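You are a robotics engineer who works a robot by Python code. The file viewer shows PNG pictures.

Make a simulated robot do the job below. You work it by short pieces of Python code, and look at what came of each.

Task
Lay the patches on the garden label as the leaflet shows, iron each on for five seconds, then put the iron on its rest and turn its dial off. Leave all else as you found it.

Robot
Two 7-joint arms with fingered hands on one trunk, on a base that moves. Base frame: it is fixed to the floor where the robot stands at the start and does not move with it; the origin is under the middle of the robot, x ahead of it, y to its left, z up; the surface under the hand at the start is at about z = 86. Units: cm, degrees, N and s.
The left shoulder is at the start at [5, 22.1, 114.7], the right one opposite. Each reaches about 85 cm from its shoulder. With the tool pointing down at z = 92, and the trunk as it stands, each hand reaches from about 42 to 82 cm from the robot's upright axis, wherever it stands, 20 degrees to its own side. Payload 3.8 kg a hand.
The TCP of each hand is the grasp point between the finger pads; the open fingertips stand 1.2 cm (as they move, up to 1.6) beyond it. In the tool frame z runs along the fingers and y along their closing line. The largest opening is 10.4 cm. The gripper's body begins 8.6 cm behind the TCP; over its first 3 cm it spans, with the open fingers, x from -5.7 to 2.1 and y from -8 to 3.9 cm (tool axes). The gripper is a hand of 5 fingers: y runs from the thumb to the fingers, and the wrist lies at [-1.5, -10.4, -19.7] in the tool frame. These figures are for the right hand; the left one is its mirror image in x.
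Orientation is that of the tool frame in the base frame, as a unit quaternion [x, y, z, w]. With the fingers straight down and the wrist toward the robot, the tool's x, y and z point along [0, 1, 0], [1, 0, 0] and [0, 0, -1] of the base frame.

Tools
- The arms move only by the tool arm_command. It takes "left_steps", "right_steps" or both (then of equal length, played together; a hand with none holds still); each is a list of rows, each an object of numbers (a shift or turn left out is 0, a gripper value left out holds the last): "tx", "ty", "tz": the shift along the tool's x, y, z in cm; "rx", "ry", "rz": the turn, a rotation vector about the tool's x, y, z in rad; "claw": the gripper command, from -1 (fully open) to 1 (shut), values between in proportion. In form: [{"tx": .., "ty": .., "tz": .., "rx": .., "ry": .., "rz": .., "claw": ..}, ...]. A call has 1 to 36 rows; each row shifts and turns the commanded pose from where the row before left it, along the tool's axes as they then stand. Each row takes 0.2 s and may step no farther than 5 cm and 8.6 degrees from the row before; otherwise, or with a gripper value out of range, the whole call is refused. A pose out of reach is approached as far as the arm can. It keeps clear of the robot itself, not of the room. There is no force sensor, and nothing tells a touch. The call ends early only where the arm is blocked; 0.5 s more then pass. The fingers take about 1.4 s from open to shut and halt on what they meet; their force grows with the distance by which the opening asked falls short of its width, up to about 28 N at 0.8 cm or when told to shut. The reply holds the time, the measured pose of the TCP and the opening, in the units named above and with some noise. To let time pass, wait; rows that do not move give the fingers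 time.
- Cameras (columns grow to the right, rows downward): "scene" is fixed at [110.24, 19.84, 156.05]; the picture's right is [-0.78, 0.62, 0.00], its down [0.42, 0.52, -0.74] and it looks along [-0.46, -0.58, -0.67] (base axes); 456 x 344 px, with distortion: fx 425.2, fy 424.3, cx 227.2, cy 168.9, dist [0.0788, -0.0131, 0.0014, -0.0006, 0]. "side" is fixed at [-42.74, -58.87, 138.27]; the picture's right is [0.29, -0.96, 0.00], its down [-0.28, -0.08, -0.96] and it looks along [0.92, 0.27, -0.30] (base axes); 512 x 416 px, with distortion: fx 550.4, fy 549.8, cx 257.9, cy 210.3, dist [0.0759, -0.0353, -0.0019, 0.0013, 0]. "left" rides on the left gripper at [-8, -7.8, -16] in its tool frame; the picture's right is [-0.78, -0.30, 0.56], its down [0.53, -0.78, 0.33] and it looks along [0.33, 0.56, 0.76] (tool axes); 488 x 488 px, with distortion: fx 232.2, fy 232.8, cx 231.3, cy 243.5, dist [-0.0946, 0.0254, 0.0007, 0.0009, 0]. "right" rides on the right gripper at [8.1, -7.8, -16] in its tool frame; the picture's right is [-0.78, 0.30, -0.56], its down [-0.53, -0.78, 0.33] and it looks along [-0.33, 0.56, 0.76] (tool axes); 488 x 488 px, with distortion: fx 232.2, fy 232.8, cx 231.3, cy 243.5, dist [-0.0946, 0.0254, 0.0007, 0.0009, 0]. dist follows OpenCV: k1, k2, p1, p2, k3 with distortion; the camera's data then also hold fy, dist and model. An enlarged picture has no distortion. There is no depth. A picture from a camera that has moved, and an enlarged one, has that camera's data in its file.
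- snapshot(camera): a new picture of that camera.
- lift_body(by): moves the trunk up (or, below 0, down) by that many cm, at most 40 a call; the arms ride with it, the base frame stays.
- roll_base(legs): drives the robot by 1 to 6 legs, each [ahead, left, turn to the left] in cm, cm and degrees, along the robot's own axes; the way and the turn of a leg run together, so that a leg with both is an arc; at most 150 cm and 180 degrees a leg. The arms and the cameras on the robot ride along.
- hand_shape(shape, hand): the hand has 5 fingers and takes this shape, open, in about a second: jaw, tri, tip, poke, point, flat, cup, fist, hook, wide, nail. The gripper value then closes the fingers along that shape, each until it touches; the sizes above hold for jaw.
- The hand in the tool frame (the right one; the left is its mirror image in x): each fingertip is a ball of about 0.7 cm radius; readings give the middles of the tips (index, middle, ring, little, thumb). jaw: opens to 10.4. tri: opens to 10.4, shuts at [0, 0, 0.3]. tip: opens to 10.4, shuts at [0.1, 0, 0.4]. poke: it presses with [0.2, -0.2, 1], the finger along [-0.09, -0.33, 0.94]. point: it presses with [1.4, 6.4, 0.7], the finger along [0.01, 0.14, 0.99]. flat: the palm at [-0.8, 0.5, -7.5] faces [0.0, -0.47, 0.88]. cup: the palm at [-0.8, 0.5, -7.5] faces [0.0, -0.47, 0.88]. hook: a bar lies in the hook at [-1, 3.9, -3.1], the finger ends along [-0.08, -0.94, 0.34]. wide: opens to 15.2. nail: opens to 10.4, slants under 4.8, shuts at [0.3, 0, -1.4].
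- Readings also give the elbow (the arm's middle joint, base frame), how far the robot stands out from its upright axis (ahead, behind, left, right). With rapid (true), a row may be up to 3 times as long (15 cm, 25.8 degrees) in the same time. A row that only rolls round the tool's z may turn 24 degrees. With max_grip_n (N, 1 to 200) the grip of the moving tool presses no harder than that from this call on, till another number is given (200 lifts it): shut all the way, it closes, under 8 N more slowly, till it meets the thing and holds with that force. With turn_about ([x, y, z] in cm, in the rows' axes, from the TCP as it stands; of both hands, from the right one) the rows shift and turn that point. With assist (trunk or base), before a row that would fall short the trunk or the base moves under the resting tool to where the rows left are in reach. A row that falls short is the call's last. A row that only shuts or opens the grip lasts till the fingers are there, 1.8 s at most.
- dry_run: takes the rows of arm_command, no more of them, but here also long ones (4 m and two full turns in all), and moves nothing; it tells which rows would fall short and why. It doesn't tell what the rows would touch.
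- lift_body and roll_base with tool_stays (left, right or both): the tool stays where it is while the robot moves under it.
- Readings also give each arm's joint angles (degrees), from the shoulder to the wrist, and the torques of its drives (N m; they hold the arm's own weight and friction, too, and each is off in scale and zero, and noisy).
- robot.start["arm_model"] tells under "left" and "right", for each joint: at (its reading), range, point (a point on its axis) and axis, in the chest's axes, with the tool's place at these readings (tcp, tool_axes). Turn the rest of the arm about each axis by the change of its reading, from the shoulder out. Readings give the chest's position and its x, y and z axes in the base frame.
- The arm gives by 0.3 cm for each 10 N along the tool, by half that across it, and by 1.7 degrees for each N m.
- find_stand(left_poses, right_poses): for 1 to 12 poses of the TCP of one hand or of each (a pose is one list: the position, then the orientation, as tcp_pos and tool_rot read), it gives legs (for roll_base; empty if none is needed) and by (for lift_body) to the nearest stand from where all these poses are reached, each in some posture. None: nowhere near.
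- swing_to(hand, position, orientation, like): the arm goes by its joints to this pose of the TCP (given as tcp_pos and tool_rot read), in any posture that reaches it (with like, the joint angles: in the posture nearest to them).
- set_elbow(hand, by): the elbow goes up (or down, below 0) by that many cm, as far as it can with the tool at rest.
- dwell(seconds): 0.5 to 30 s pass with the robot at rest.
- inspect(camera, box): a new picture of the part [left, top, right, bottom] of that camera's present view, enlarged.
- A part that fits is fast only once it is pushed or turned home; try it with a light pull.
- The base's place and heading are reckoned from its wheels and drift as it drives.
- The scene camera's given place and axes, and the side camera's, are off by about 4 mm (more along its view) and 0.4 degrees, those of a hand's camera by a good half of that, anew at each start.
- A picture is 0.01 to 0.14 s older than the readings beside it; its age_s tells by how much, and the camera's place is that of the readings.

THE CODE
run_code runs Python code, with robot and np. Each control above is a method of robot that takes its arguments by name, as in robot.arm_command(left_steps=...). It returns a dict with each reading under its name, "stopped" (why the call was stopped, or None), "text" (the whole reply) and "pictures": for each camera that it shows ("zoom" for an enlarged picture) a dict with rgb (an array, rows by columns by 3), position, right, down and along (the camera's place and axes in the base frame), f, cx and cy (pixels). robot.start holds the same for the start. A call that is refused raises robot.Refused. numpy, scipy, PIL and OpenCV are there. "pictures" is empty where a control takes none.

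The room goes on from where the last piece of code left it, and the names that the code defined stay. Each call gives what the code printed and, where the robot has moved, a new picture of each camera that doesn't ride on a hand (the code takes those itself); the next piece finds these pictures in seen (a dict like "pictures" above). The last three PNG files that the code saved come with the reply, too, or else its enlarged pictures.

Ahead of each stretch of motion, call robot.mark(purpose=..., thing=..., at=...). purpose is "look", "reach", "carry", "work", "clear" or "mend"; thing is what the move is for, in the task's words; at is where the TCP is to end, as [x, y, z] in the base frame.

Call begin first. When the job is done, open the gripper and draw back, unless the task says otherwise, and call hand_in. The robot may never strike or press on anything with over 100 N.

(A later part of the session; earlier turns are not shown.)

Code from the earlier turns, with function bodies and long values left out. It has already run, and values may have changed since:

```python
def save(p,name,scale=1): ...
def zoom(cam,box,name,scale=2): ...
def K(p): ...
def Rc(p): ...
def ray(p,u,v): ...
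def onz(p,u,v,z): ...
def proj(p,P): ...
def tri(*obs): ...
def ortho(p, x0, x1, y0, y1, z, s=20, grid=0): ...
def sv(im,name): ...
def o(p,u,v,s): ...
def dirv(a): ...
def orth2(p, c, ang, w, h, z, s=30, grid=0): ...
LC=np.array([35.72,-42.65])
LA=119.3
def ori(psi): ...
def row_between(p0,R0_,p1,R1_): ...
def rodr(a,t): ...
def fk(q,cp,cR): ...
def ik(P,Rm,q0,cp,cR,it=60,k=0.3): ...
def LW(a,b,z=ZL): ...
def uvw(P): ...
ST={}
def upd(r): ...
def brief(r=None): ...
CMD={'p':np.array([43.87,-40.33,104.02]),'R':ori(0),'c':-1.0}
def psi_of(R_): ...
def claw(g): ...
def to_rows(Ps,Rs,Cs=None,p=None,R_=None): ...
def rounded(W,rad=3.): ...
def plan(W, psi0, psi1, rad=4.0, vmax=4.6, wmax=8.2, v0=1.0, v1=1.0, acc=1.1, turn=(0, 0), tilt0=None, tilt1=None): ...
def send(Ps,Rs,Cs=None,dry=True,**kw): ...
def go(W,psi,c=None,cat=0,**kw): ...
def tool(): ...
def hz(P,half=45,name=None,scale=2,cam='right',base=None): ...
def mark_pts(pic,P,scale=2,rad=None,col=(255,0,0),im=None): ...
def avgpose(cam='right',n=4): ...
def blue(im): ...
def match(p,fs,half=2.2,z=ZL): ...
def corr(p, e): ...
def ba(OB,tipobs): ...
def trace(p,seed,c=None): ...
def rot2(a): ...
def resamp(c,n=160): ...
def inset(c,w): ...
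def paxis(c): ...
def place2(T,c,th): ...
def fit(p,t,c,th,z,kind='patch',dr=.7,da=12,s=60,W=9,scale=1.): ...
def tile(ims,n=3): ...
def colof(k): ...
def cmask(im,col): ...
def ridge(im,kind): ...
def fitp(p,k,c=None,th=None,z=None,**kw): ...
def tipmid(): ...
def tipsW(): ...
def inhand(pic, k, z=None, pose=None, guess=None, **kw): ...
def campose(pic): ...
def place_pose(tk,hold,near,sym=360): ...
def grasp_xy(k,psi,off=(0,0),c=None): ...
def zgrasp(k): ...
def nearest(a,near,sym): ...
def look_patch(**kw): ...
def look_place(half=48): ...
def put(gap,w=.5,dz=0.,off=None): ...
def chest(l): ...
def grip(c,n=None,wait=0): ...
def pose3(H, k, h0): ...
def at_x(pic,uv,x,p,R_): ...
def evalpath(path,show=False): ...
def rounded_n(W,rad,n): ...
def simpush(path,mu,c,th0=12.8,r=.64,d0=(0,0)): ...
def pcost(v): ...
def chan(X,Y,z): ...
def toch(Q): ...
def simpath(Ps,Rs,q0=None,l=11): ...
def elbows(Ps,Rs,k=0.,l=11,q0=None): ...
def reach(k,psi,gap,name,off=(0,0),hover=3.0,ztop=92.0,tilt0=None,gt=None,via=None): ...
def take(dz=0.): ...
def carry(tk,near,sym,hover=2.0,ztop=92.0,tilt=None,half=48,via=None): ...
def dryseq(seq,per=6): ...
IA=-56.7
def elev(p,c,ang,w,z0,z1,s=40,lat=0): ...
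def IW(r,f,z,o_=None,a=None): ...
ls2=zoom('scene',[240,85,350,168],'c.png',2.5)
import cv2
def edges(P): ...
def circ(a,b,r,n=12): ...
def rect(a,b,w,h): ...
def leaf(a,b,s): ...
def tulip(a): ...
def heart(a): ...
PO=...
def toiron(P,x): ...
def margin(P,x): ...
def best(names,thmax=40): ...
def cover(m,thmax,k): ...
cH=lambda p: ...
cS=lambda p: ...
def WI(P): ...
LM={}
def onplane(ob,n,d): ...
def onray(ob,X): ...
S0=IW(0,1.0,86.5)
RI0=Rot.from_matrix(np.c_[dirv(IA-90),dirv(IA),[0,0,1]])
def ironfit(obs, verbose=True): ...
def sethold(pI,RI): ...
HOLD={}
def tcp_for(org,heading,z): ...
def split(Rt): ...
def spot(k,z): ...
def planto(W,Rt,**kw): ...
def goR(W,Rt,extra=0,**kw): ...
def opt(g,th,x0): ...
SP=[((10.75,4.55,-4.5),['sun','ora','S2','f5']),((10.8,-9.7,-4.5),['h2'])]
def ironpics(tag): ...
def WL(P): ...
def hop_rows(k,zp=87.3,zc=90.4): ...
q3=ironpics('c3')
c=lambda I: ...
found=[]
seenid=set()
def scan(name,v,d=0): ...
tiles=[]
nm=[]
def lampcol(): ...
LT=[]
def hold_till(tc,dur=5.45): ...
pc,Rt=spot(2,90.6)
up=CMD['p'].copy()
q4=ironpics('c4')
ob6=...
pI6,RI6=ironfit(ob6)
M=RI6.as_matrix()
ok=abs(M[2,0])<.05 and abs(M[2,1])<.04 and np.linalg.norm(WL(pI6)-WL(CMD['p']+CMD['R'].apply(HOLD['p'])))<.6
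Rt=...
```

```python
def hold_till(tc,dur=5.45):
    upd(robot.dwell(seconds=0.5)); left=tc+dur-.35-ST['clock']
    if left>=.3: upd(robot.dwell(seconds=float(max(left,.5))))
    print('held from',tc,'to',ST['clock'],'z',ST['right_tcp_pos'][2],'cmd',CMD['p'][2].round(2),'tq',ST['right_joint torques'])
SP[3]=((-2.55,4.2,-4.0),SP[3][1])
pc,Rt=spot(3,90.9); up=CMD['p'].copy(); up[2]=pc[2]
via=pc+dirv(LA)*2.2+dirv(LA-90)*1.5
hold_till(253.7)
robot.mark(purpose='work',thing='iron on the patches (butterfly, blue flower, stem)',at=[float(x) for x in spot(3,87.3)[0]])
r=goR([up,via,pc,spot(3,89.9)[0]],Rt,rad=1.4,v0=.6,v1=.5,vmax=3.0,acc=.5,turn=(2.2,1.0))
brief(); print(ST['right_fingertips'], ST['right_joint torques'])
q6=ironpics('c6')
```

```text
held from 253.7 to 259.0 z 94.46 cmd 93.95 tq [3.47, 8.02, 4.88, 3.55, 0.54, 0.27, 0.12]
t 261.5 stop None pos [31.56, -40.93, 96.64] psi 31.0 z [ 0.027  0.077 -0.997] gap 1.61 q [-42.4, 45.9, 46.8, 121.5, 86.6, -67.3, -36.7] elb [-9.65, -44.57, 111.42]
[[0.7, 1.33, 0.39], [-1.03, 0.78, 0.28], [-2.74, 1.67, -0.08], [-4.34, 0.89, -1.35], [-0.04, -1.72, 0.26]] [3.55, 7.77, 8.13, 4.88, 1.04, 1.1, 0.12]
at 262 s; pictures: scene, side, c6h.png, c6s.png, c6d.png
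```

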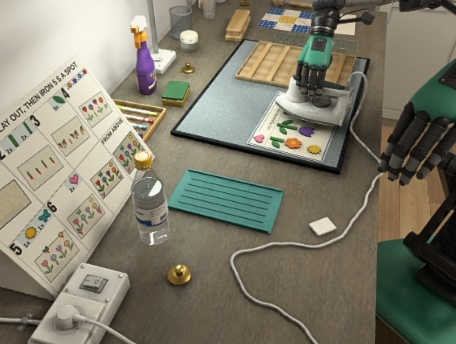

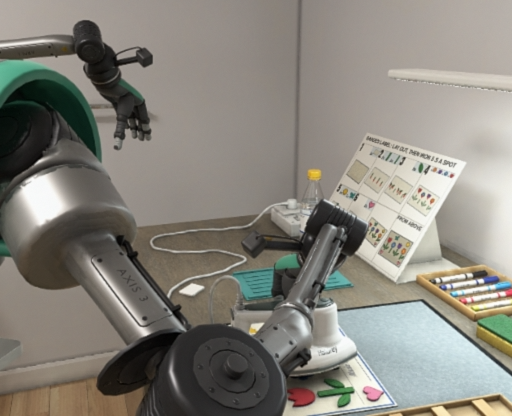

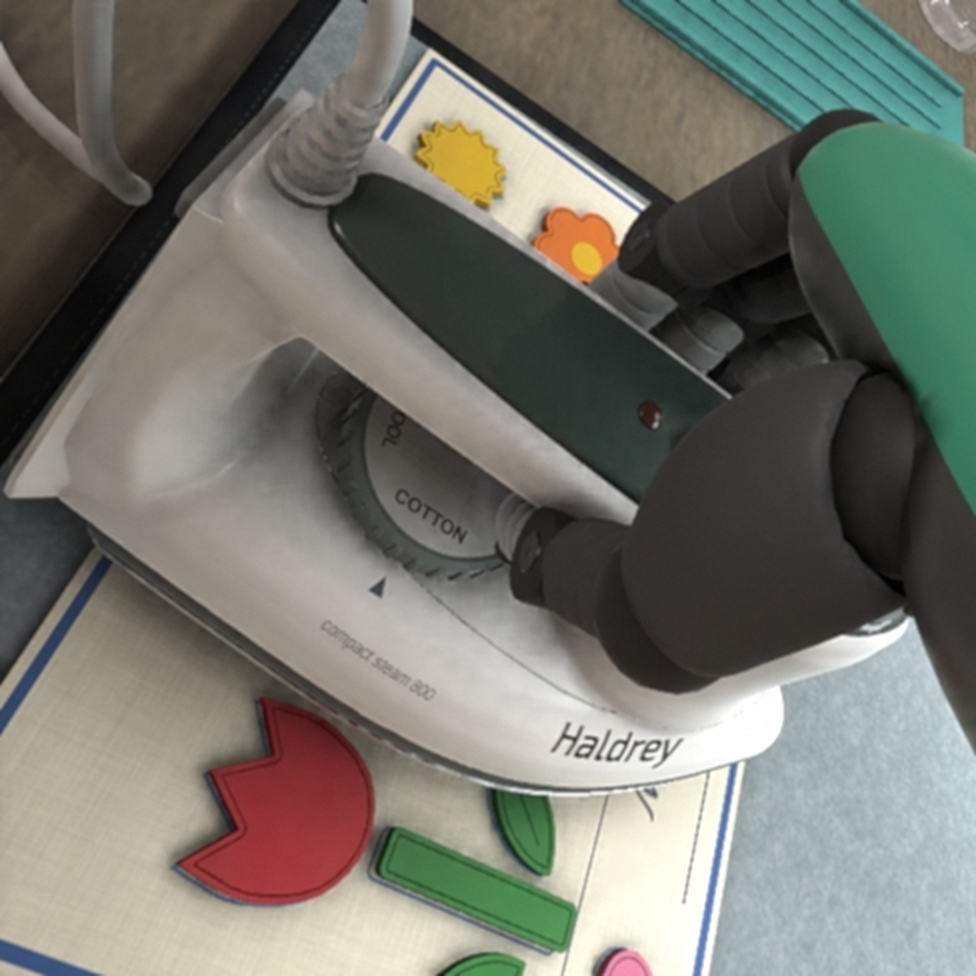

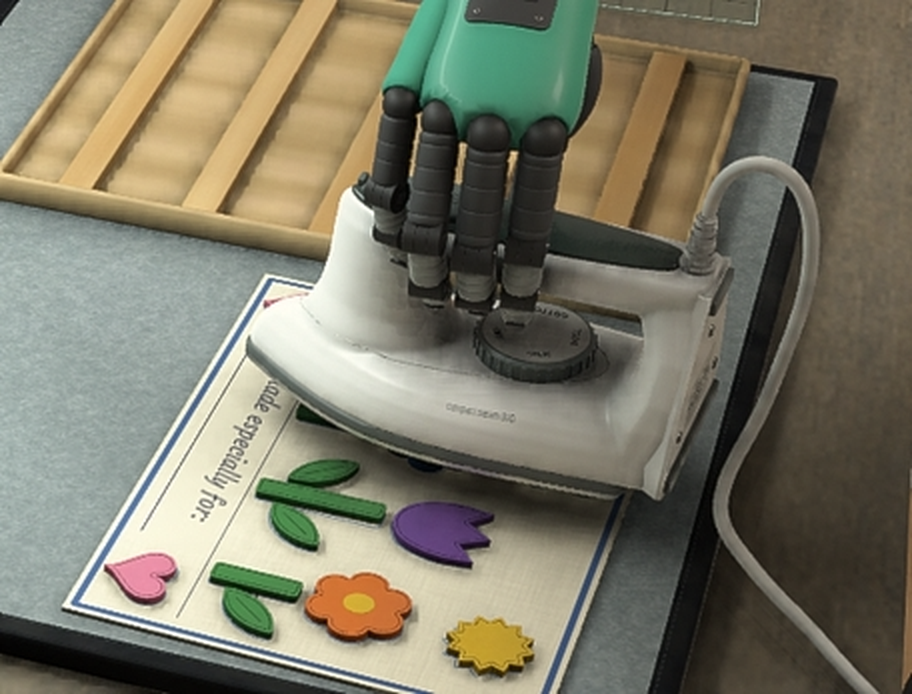

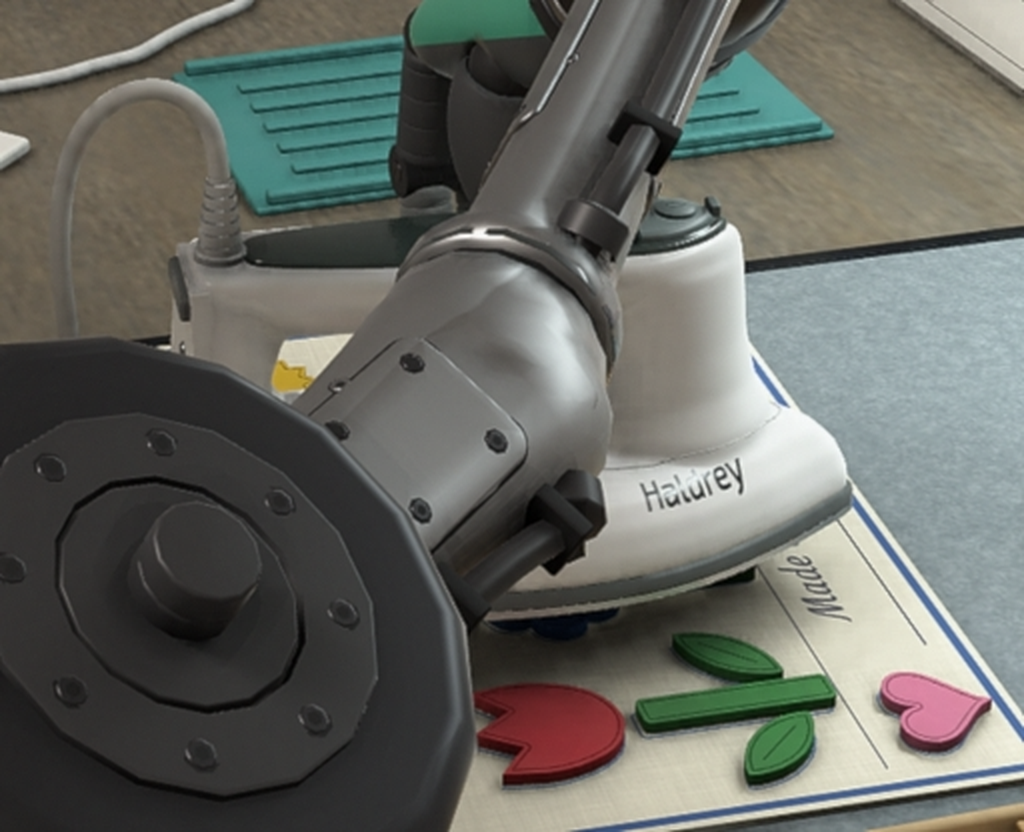

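```python
ob7=[('hand',cH(q6[0]),dict(arrow=(385,576),c=(322,624),z0=(435,698),H=(552,754),lamp=(650,414),C=(396,496),N=(466,538),hcR=(5,494))),
 ('scene',cS(q6[1]),dict(cl=(447,406),zl=(516,420),sL=(679,437),sR=(716,362),SILK=(538,354),WOOL=(577,336),hcL=(655,499),nose=(247,347)))]
pI7,RI7=ironfit(ob7); print(WL(pI7))
SP[4]=((-8.85,.4,-9.0),SP[4][1])
Rt=spot(3,88)[1]; Ps=[spot(3,z)[0] for z in(89.1,88.35,87.8,87.3)]
tl=ST['clock']; r=send(Ps+[Ps[-1]]*10,[Rt]*14); brief()
t0=ST['clock']-10*.2-.3-.1; print('contact at about',t0)
LT.append(lampcol())
hold_till(t0)
pc,Rt=spot(4,90.7); up=CMD['p'].copy(); up[2]=pc[2]
robot.mark(purpose='work',thing='iron on the patches (red tulip, stem, two leaves, heart)',at=[float(x) for x in spot(4,87.3)[0]])
r=goR([up,pc,spot(4,89.9)[0]],Rt,rad=1.4,v0=.6,v1=.5,vmax=2.5,acc=.5,turn=(2.2,1.0))
brief(); print(ST['right_fingertips'], ST['right_joint torques'])
q7=ironpics('c7')
```

```text
sole pt [ 31.31 -41.33  89.86] heading -64.8 pitch(nose up) -0.4 roll(right up) 2.4 res [0.04 0.03 0.01 0.02 0.   0.04 0.02 0.04 0.04 0.08 0.05 0.03 0.03 0.02
 0.23 0.02]
[-3.20170263  3.31326693]
t 264.4 stop None pos [31.69, -40.92, 94.54] psi 31.2 z [ 0.039  0.074 -0.996] gap 1.62 q [-42.0, 45.1, 43.4, 119.8, 85.4, -64.6, -39.0] elb [-9.51, -43.93, 111.26]
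contact at about 261.99999999999994
held from 261.99999999999994 to 267.1 z 94.51 cmd 93.95 tq [1.96, 6.84, 5.0, 3.12, 0.3, 0.74, 0.08]
t 269.1 stop None pos [27.91, -47.49, 96.57] psi 26.3 z [ 0.036  0.069 -0.997] gap 1.71 q [-44.9, 40.4, 55.7, 115.9, 90.0, -72.2, -44.1] elb [-12.08, -42.7, 110.68]
[[0.7, 1.33, 0.39], [-0.99, 0.74, 0.16], [-2.74, 1.69, -0.23], [-4.29, 0.99, -1.35], [-0.02, -1.75, 0.14]] [2.57, 8.13, 7.95, 4.93, 1.18, 0.97, 0.13]
at 269 s; pictures: scene, side, c7h.png, c7s.png, c7d.png
```

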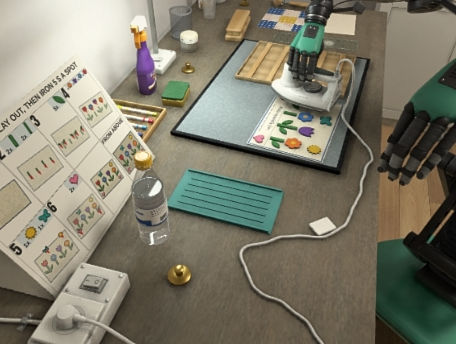

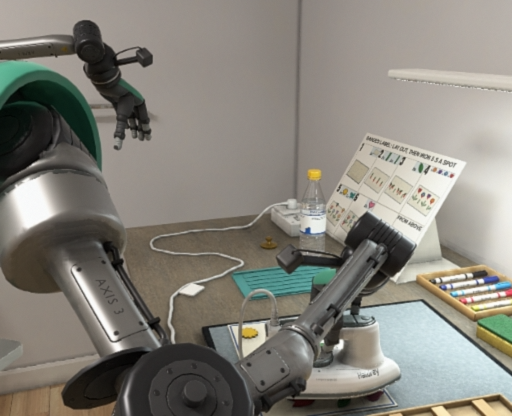

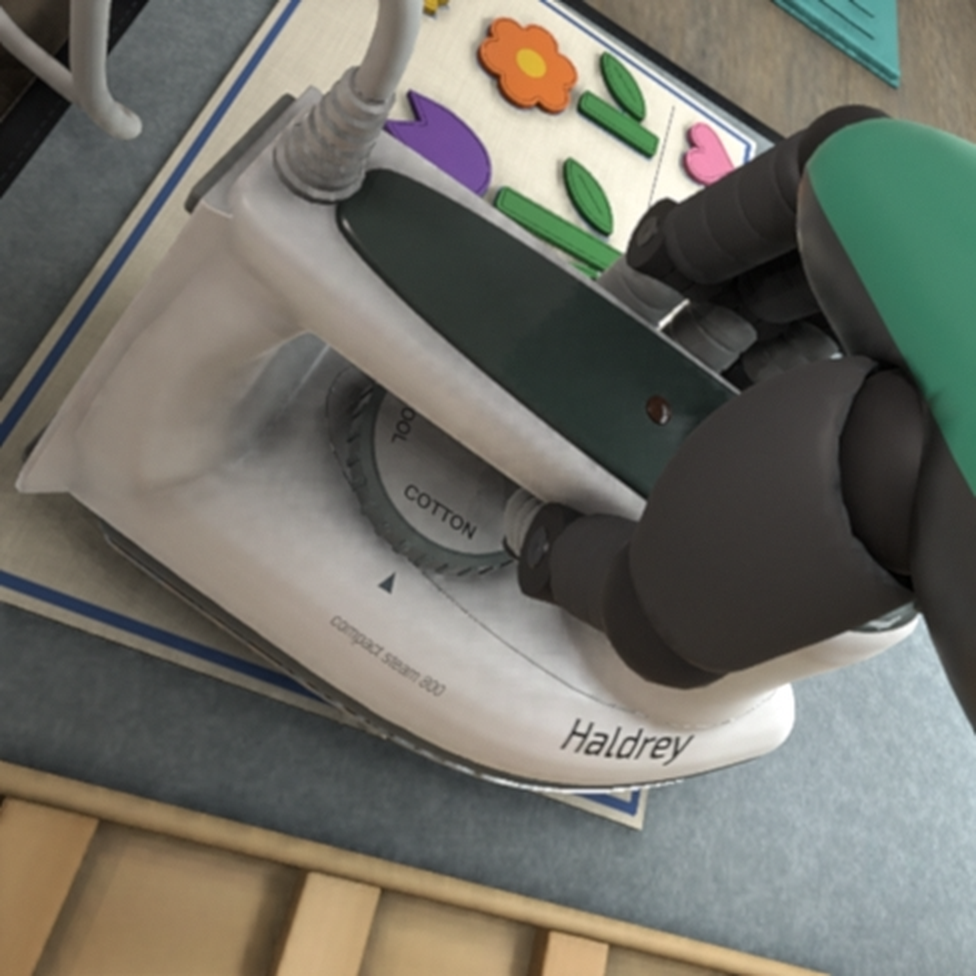

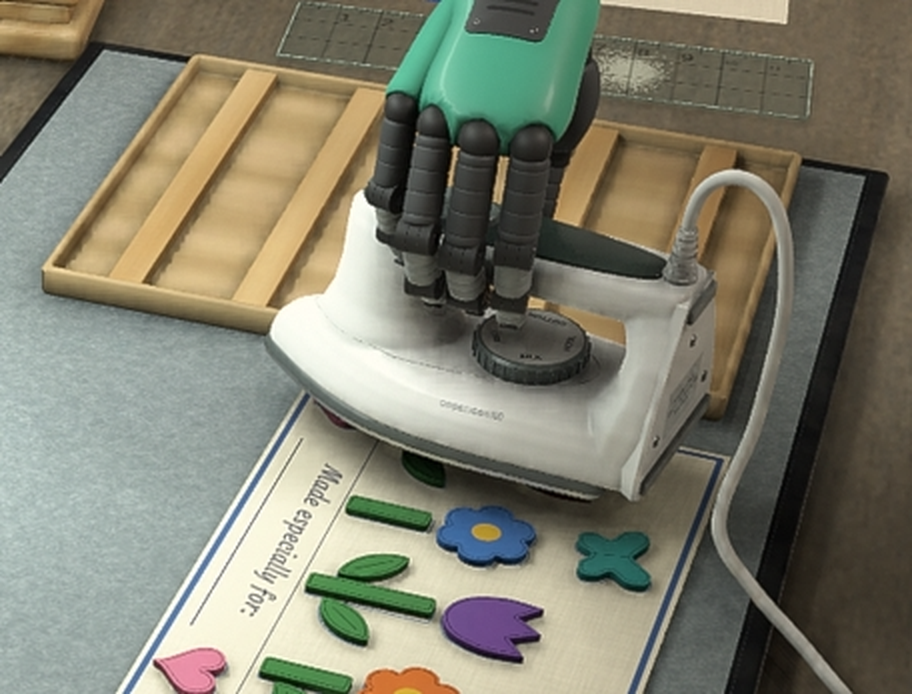

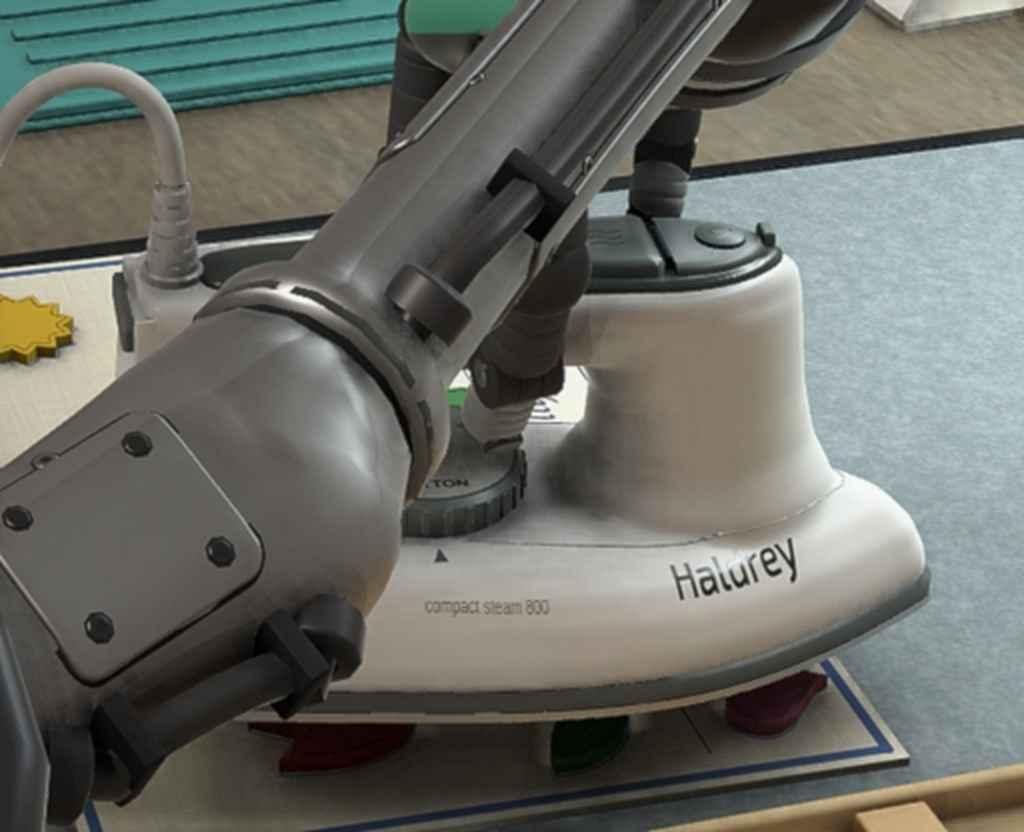

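```python
ob8=[('hand',cH(q7[0]),dict(arrow=(395,571),c=(331,618),z0=(444,694),H=(561,750),lamp=(657,409),C=(405,492),N=(475,533),hcR=(16,488))),
 ('side',q7[2],dict(arrow=(439,547),c=(425,607),z0=(549,607),H=(680,602),btn=(719,235),tab=(764,225))),
 ('scene',cS(q7[1]),dict(cl=(440,402),zl=(505,417),sL=(656,441),sR=(704,375),sT=(692,340),SILK=(530,356),WOOL=(570,341),hcL=(635,500),nose=(267,345)))]
pI8,RI8=ironfit(ob8); M=RI8.as_matrix(); hd=np.degrees(np.arctan2(M[1,1],M[0,1]))
org=WL(pI8-dirv(hd)); x=(org[0],org[1],hd-(LA-180)); mg={n:float(round(margin(PO[n],x),1)) for n in SP[4][1]}; print(np.round(x,2),mg)
if min(mg.values())>.7:
    Rt=spot(4,88)[1]; Ps=[spot(4,z)[0] for z in(89.1,88.35,87.8,87.3)]
    r=send(Ps+[Ps[-1]]*13,[Rt]*17); brief(); t0=ST['clock']-17*.2+.95; print('contact at about',t0)
    q8=ironpics('c8'); LT.append(lampcol())
    hold_till(t0,5.55)
    SP[3]=((-2.55,3.95,-4.0),SP[3][1])
    pc,Rt=spot(3,90.9); up=CMD['p'].copy(); up[2]=pc[2]
    robot.mark(purpose='mend',thing='iron on the patches (butterfly, blue flower, stem): their press was barely five seconds',at=[float(x) for x in spot(3,87.3)[0]])
    r=goR([up,pc+dirv(LA)*1.2+dirv(LA-90)*-1.2,pc,spot(3,89.9)[0]],Rt,rad=1.2,v0=.6,v1=.5,vmax=2.5,acc=.5,turn=(2.2,1.0))
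    brief(); print(ST['right_fingertips'], ST['right_joint torques'])
    q9=ironpics('c9')
```

```text
sole pt [ 27.77 -47.77  89.87] heading -69.6 pitch(nose up) -0.0 roll(right up) 2.1 res [0.08 0.02 0.03 0.05 0.03 0.05 0.05 0.08 0.03 0.05 0.02 0.1  0.02 0.03
 0.06 0.14 0.04 0.05 0.25 0.02 0.06 0.05 0.07]
[-9.28  0.42 -8.9 ] {'red': 1.2, 'L1': 2.9, 'f1': 1.4, 'f2': 1.2, 'h1': 1.0}
t 272.6 stop None pos [27.97, -47.38, 94.58] psi 26.4 z [ 0.043  0.07  -0.997] gap 1.66 q [-45.1, 39.8, 52.9, 114.6, 89.3, -69.2, -46.4] elb [-11.92, -42.85, 110.57]
contact at about 270.15000000000003
held from 270.15000000000003 to 275.3 z 94.56 cmd 93.95 tq [-0.05, 6.88, 4.71, 3.37, 0.43, 0.4, 0.08]
t 277.2 stop None pos [31.96, -41.14, 96.59] psi 31.2 z [ 0.028  0.069 -0.997] gap 1.73 q [-42.3, 47.0, 46.7, 121.0, 86.7, -67.2, -36.3] elb [-9.46, -45.1, 111.65]
[[0.39, 1.39, 0.31], [-1.02, 0.76, 0.29], [-2.68, 1.58, -0.24], [-4.4, 0.81, -1.29], [0.05, -1.61, 0.08]] [4.54, 7.57, 7.65, 4.9, 0.98, 1.19, 0.13]
at 277 s; pictures: scene, side, c9h.png, c9s.png, c9d.png
```

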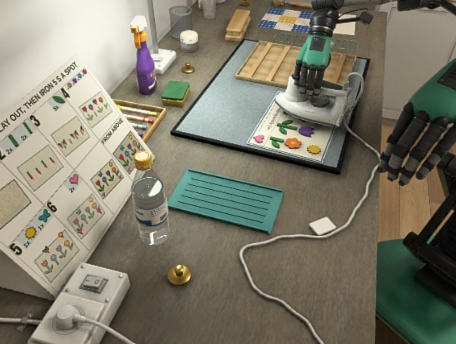

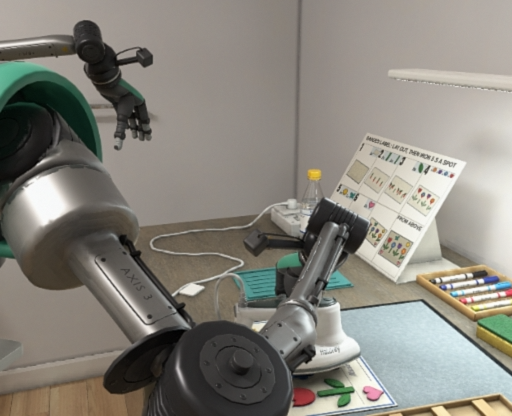

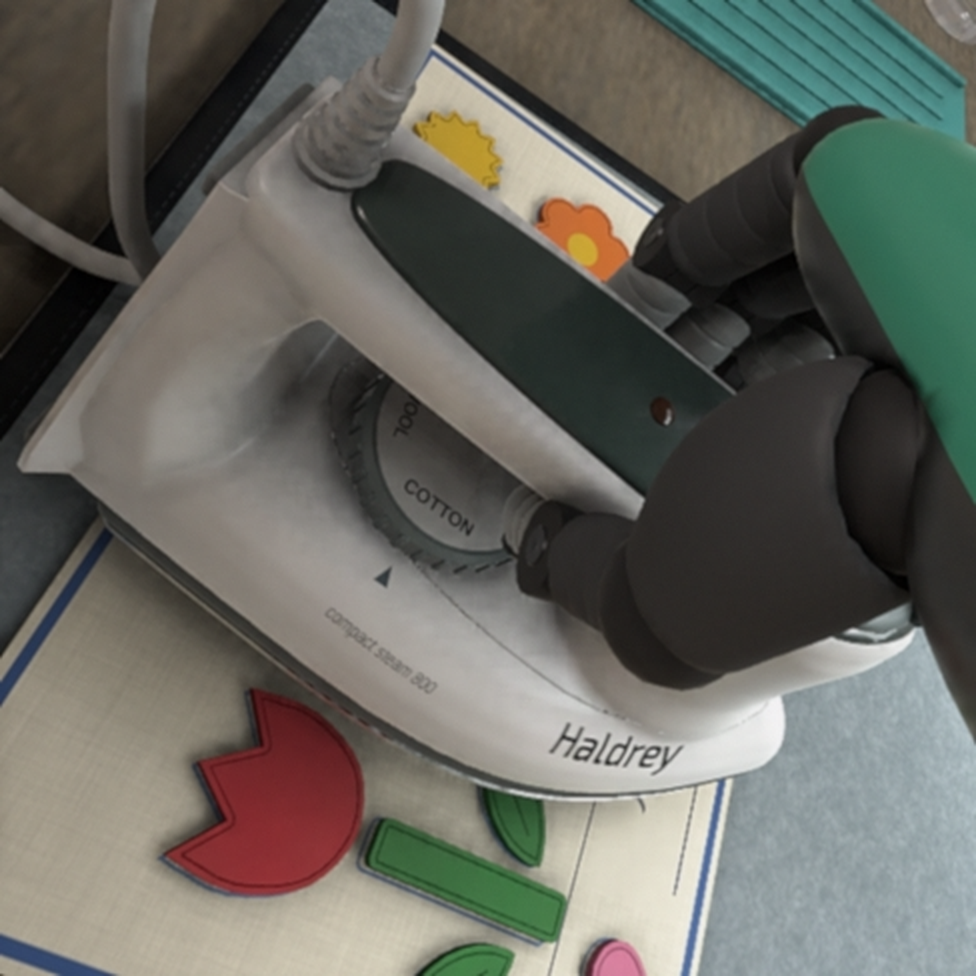

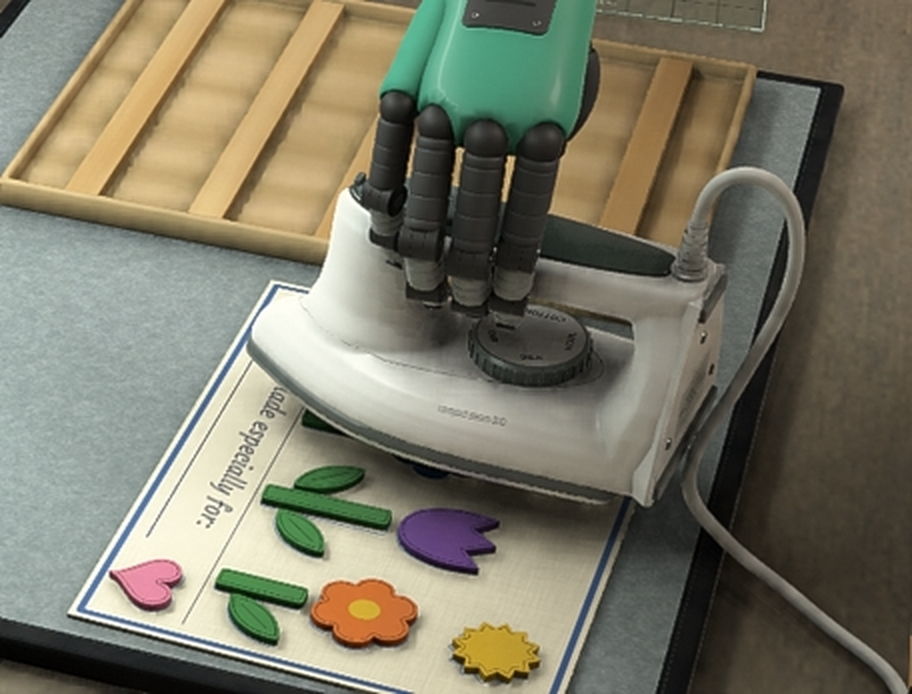

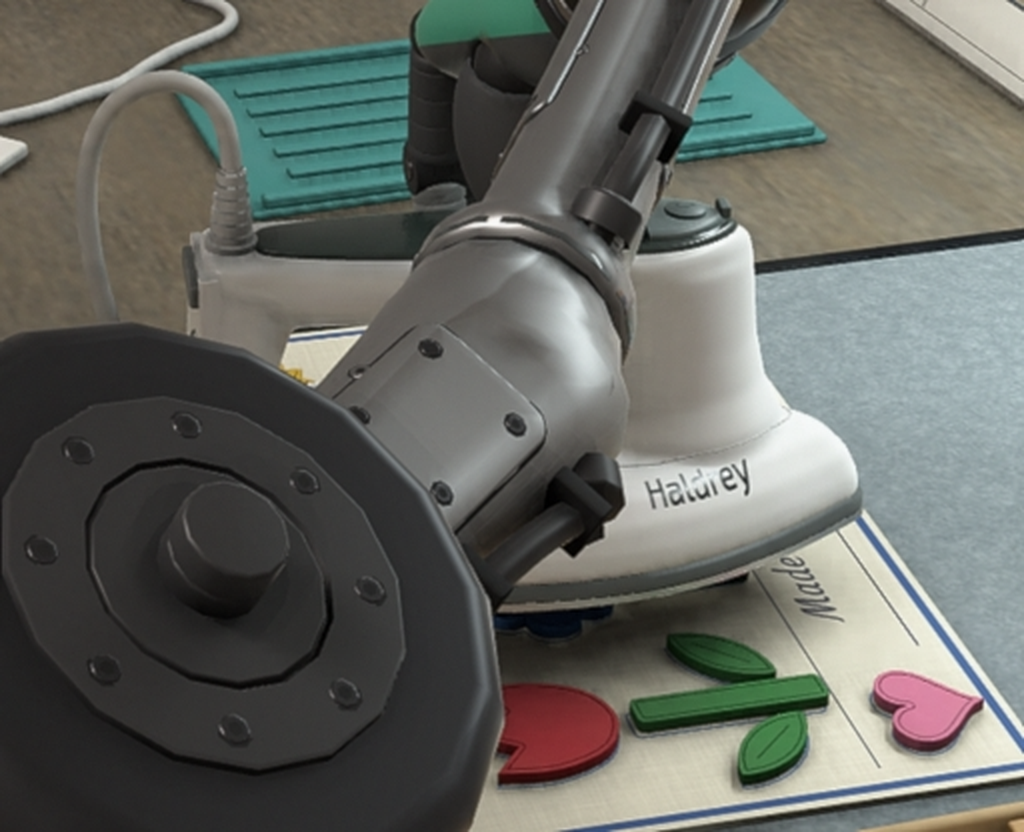

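```python
ob9=[('hand',cH(q9[0]),dict(arrow=(390,566),c=(326,611),z0=(436,691),H=(550,753),lamp=(661,410),C=(404,485),N=(473,530),hcR=(18,468))),
 ('scene',cS(q9[1]),dict(cl=(438,408),zl=(507,422),sL=(668,444),sR=(711,369),sT=(702,336),SILK=(531,357),WOOL=(571,340),hcL=(646,506),nose=(248,348)))]
pI9,RI9=ironfit(ob9); M=RI9.as_matrix(); hd=np.degrees(np.arctan2(M[1,1],M[0,1]))
org=WL(pI9-dirv(hd)); x=(org[0],org[1],hd-(LA-180)); mg={n:float(round(margin(PO[n],x),1)) for n in SP[3][1]}; print(np.round(x,2),mg)
# pose on the rest, from the grip as it is now
old=dict(HOLD); sethold(pI9,RI9); REST=IW(0,1.8,0)
pr1,Rr=tcp_for(REST,IA,89.2); pr0,_=tcp_for(REST,IA,91.6); new=dict(HOLD); HOLD.update(old)
print(split(Rr)[0],np.degrees(split(Rr)[1]),pr1)
Rt=spot(3,88)[1]; Ps=[spot(3,z)[0] for z in(89.1,88.35,87.8,87.3)]
assert min(mg.values())>.5
r=send(Ps+[Ps[-1]]*11,[Rt]*15); brief()
HOLD.update(new)
up=CMD['p'].copy(); up[2]=pr0[2]
robot.mark(purpose='carry',thing='iron to its rest',at=[float(x) for x in tcp_for(REST,IA,86.4)[0]])
r=goR([up,pr0,pr1],Rr,rad=2.0,v0=.6,v1=.5,vmax=3.0,acc=.45,turn=(3,2))
brief(); print(ST['right_fingertips'], ST['right_joint torques'])
q10=ironpics('c10')
```

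```text
sole pt [ 31.6  -41.63  89.91] heading -67.4 pitch(nose up) -0.7 roll(right up) 2.3 res [0.04 0.05 0.01 0.01 0.09 0.06 0.04 0.08 0.05 0.09 0.04 0.14 0.16 0.04
 0.06 0.13 0.09]
[-2.98  3.9  -6.72] {'but': 1.0, 'blue': 2.3, 'S1': 1.1}
41.83115187458371 [-5.92521346  1.56502909  0.        ] [ 66.50895124 -29.52430019  95.84643697]
t 280.3 stop None pos [31.75, -41.17, 94.49] psi 31.0 z [ 0.044  0.069 -0.997] gap 1.79 q [-42.2, 45.4, 43.7, 119.6, 85.5, -64.4, -39.1] elb [-9.43, -44.54, 110.92]
t 284.7 stop None pos [66.58, -29.28, 95.72] psi 41.9 z [ 0.057  0.084 -0.995] gap 1.72 q [61.1, 29.2, -31.9, 41.0, 75.2, -64.8, -52.1] elb [25.84, -34.96, 115.0]
[[1.02, 1.31, 0.3], [-1.04, 0.8, 0.3], [-2.67, 1.92, -0.2], [-4.12, 1.26, -1.39], [0.05, -1.61, 0.08]] [22.1, 2.66, 5.18, 7.34, 1.33, 1.04, 0.15]
at 285 s; pictures: scene, side, c10h.png, c10s.png, c10d.png
```

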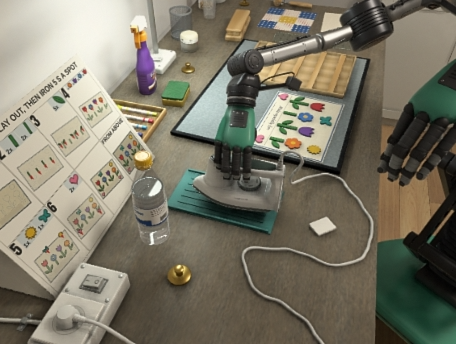

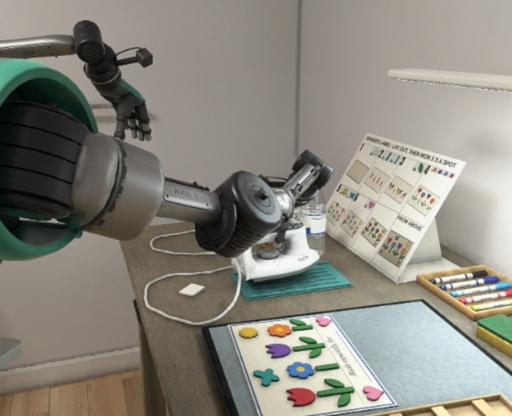

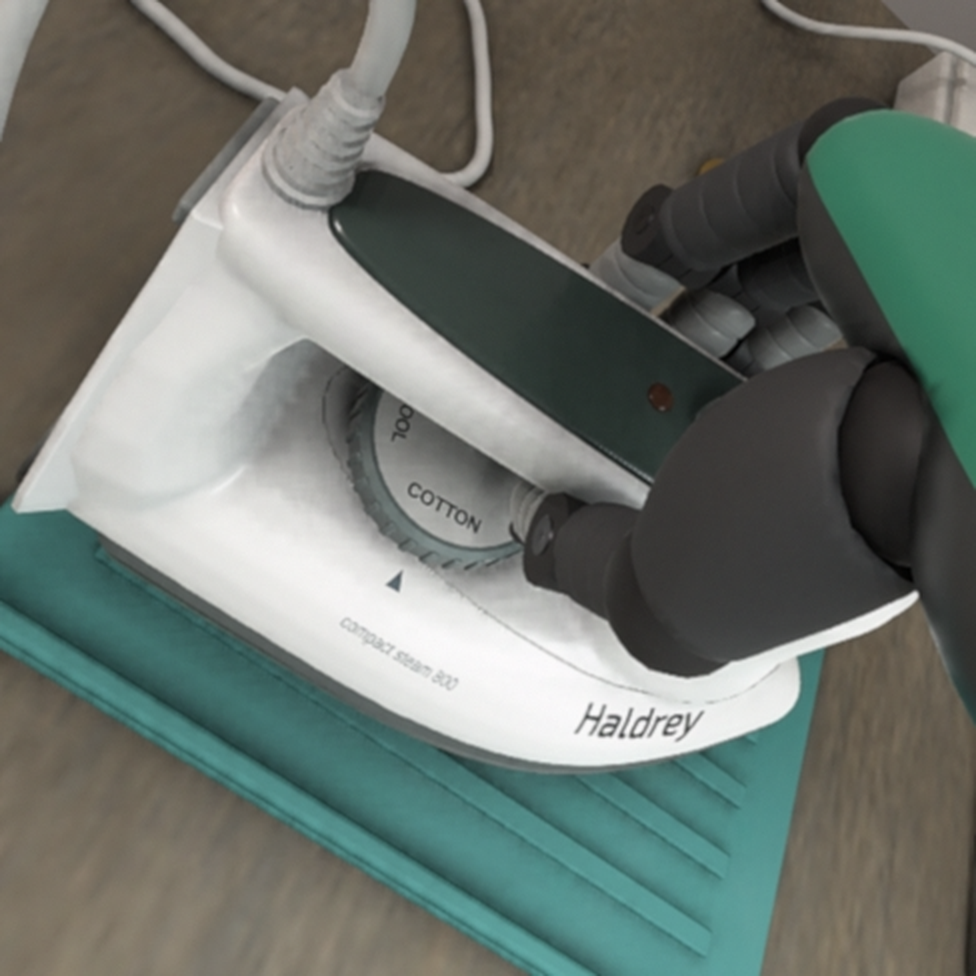

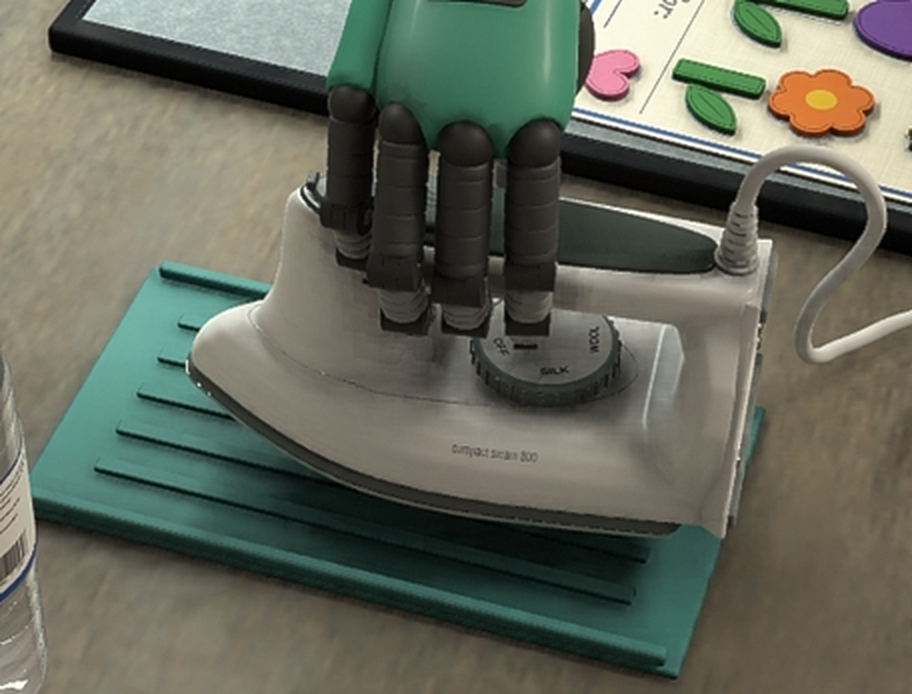

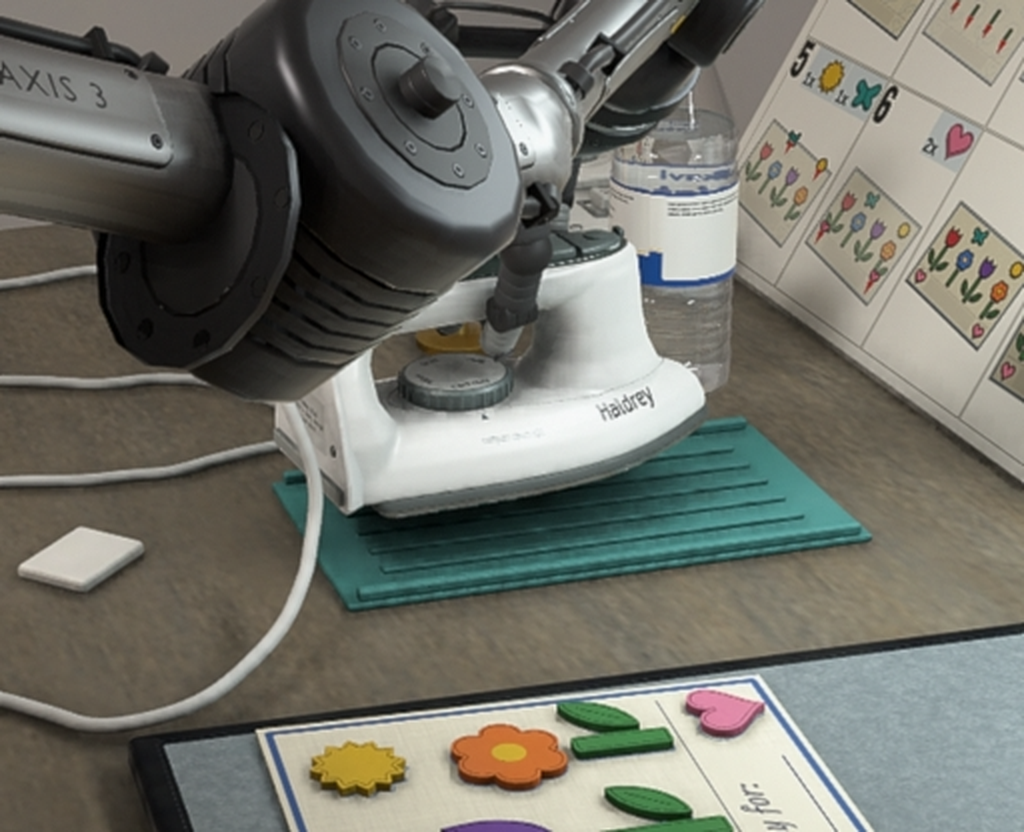

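```python
ob10=[('hand',cH(q10[0]),dict(arrow=(402,569),c=(341,621),z0=(457,687),H=(574,734),lamp=(659,397),C=(407,488),N=(479,526),hcR=(13,509))),
 ('side',q10[2],dict(arrow=(484,412),c=(482,441),z0=(546,432),H=(603,422),sR=(332,451),btn=(597,237))),
 ('scene',cS(q10[1]),dict(cl=(452,449),zl=(538,458),SILK=(554,370),WOOL=(594,338),hcL=(724,537),nose=(187,367)))]
pI10,RI10=ironfit(ob10); print(WI(pI10).round(2))
ls4=zoom('scene',[240,85,350,168],'e_label.png',2)
ld4=zoom('side',[215,300,400,416],'e_label_d.png',2)
sv(np.hstack(LT),'e_lamps.png')
```

```text
sole pt [ 66.73 -29.79  89.23] heading -50.9 pitch(nose up) 1.3 roll(right up) 0.1 res [0.09 0.01 0.03 0.02 0.05 0.03 0.07 0.04 0.11 0.03 0.15 0.05 0.05 0.17
 0.09 0.07 0.05 0.04 0.06 0.07]
[-0.14  2.75 89.23]
at 285 s; pictures: e_label.png, e_label_d.png, e_lamps.png
```

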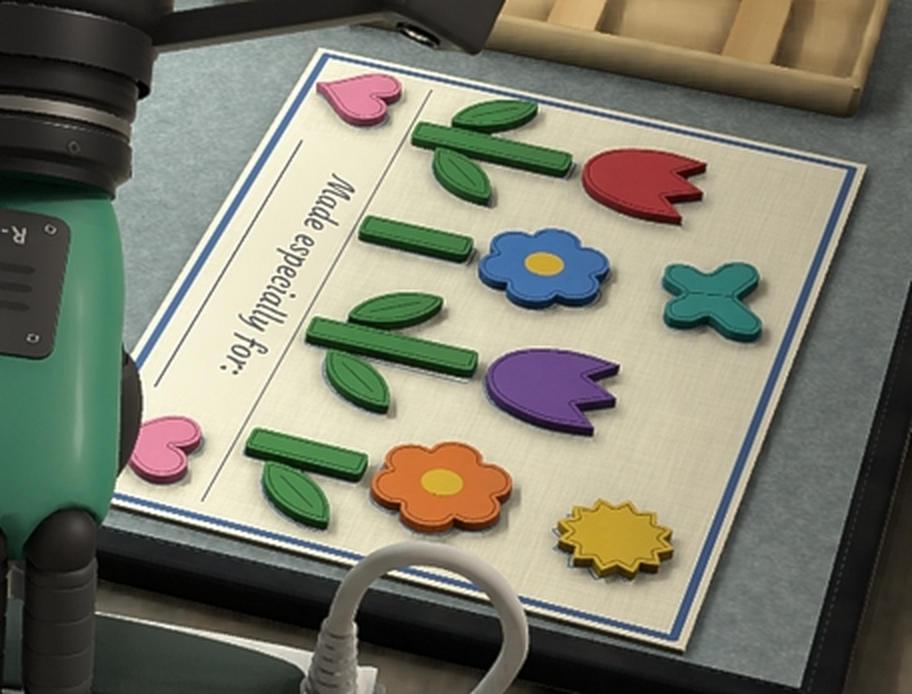

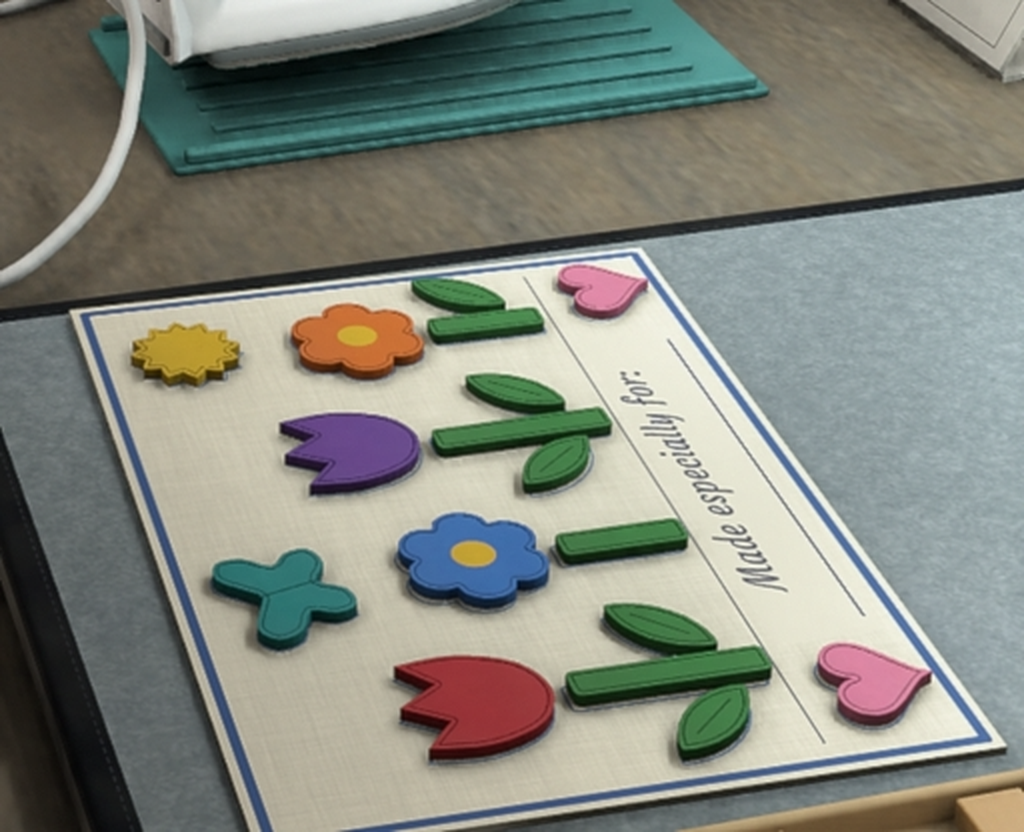

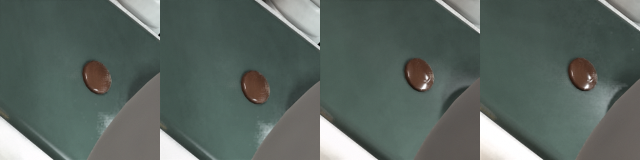

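```python
SC=25.  # px per cm
aa=np.arange(-15,15,1/SC); bb=np.arange(11.5,-11.5,-1/SC); AA,BB=np.meshgrid(aa,bb)
def rect_(p,z):
    W=np.array([LC[0],LC[1],z])+AA.reshape(-1,1)*dirv(LA-90)+BB.reshape(-1,1)*dirv(LA)
    uv=proj(p,W).astype(np.float32).reshape(*AA.shape,2); Hh,Ww=p['rgb'].shape[:2]
    return cv2.remap(p['rgb'].astype(np.float32),uv[...,0],uv[...,1],cv2.INTER_CUBIC),(uv[...,0]>2)&(uv[...,0]<Ww-3)&(uv[...,1]>2)&(uv[...,1]<Hh-3)
def hp(I):
    G=np.log(np.clip(I,1,None)+6); return cv2.GaussianBlur(G,(0,0),1.6)-cv2.GaussianBlur(G,(0,0),7)
def pmask(P,grow):
    m=np.zeros(AA.shape,np.uint8); h=cv2.convexHull(np.c_[(P[:,0]+15)*SC,(11.5-P[:,1])*SC].astype(np.int32)); cv2.fillConvexPoly(m,h,1)
    k=int(abs(grow)*SC)*2+1; ke=cv2.getStructuringElement(cv2.MORPH_ELLIPSE,(k,k)); return (cv2.dilate(m,ke) if grow>0 else cv2.erode(m,ke))>0
def reg(A,B,m,c):
    # rigid motion (da,db in mm, turn) of B against A about c
    x=np.zeros(3); gy,gx=np.gradient(A,axis=(0,1)); X,Y=np.meshgrid(np.arange(A.shape[1],dtype=np.float32),np.arange(A.shape[0],dtype=np.float32))
    cx,cy=(c[0]+15)*SC,(11.5-c[1])*SC; dx=(X-cx)[m][:,None]; dy=(Y-cy)[m][:,None]
    J=np.stack([gx[m],gy[m],-dy*gx[m]+dx*gy[m]],-1).reshape(-1,3)
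    for it in range(14):
        Bw=cv2.remap(B,(X+x[0]-x[2]*(Y-cy)).astype(np.float32),(Y+x[1]+x[2]*(X-cx)).astype(np.float32),cv2.INTER_CUBIC)
        e=(Bw-A)[m].ravel(); w=1/(1+(e/.04)**2); x-=np.linalg.solve((J*w[:,None]).T@J,(J*w[:,None]).T@e)
    return np.array([x[0]/SC*10,-x[1]/SC*10,-x[2]])
allp=np.any([pmask(P,1.0) for P in PO.values()],0)
lab=(np.abs(AA)<13.9)&(np.abs(BB)<10.3)&~allp
def compare(pa,pb,ns):
    (A,va),(B,vb)=rect_(pa,87.45),rect_(pb,87.45); (At,vat),(Bt,vbt)=rect_(pa,87.85),rect_(pb,87.85)
    ch=lambda I:I[...,2]/(I[...,0]+I[...,1]+I[...,2]+1)
    same=cv2.erode((np.abs(cv2.GaussianBlur(ch(A)-ch(B),(0,0),5))<.008).astype(np.uint8),np.ones((15,15),np.uint8))>0
    Ha,Hb=hp(A),hp(B); dif=cv2.GaussianBlur(np.abs(Ha-Hb).mean(2),(0,0),10)<.035
    m=lab&va&vb&same&dif; L=reg(Ha,Hb,m,(0,0)); out={}
    Ha,Hb=hp(At),hp(Bt)
    for n in ns:
        c=PO[n].mean(0); x=reg(Ha,Hb,pmask(PO[n],-.08)&vat&vbt,c); out[n]=x[:2]-(L[:2]+L[2]*10*np.array([-c[1],c[0]]))
    print('  label',L[:2].round(2),round(np.degrees(L[2]),3),m.sum(),{n:v.round(2).tolist() for n,v in out.items()}); return out
ls4b=robot.inspect(camera='scene',box=[240,85,350,168])['pictures']['zoom']
print('same time'); compare(cS(ls4b),cS(ls4),['sun','ora','pur','blue','but','S1','red'])
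print('before -> final (scene)'); sc=compare(cS(ls2),cS(ls4),[n for n in PO if n!='h2'])
print('after first press of col 2 -> final'); compare(cS(q7[1]),cS(ls4),['blue','but','S1','pur','L2'])
print('before -> after first press of col 2'); compare(cS(ls2),cS(q7[1]),['blue','but','S1','pur','L2'])
print('after P2 -> final'); compare(cS(q4[1]),cS(ls4),['sun','ora','S2','f5'])
print('before -> final (side)'); sd=compare(q3[2],ld4,['pur','L2','f3','blue','but','S1','f2'])
```

```text
same time
  label [0. 0.] -0.002 149043 {'sun': [-0.01, 0.0], 'ora': [-0.0, 0.0], 'pur': [0.0, 0.0], 'blue': [0.01, -0.01], 'but': [-0.0, 0.0], 'S1': [-0.0, -0.01], 'red': [0.0, 0.01]}
before -> final (scene)
  label [ 0.49 -0.12] 0.025 84736 {'L1': [0.08, -0.11], 'S1': [0.41, -0.05], 'L2': [0.31, 0.0], 'S2': [0.31, -0.0], 'f1': [0.38, -0.05], 'f2': [0.3, 0.01], 'f3': [0.28, -0.15], 'f4': [0.78, -0.03], 'f5': [0.36, -0.04], 'red': [0.33, -0.03], 'pur': [0.22, -0.03], 'blue': [0.2, -0.06], 'ora': [0.33, 0.05], 'sun': [0.56, 0.1], 'but': [0.29, -0.03], 'h1': [0.18, -0.12]}
after first press of col 2 -> final
  label [ 0.14 -0.07] 0.005 61068 {'blue': [0.06, 0.02], 'but': [0.03, 0.02], 'S1': [-0.03, -0.06], 'pur': [-0.09, -0.01], 'L2': [-0.06, 0.0]}
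before -> after first press of col 2
  label [ 0.5  -0.02] 0.022 42586 {'blue': [0.01, -0.1], 'but': [0.09, -0.09], 'S1': [0.34, 0.02], 'pur': [0.14, -0.06], 'L2': [0.17, -0.02]}
after P2 -> final
  label [ 0.68 -0.54] 0.23 10015 {'sun': [0.24, -0.04], 'ora': [0.12, -0.01], 'S2': [-0.07, 0.05], 'f5': [-0.03, 0.0]}
before -> final (side)
  label [ 0.74 -0.3 ] 0.009 48205 {'pur': [0.08, 0.05], 'L2': [0.04, -0.05], 'f3': [0.33, -0.06], 'blue': [0.52, -0.11], 'but': [-0.08, 0.05], 'S1': [0.06, 0.06], 'f2': [0.01, 0.04]}
at 285 s; pictures: 662_zoom.png
```

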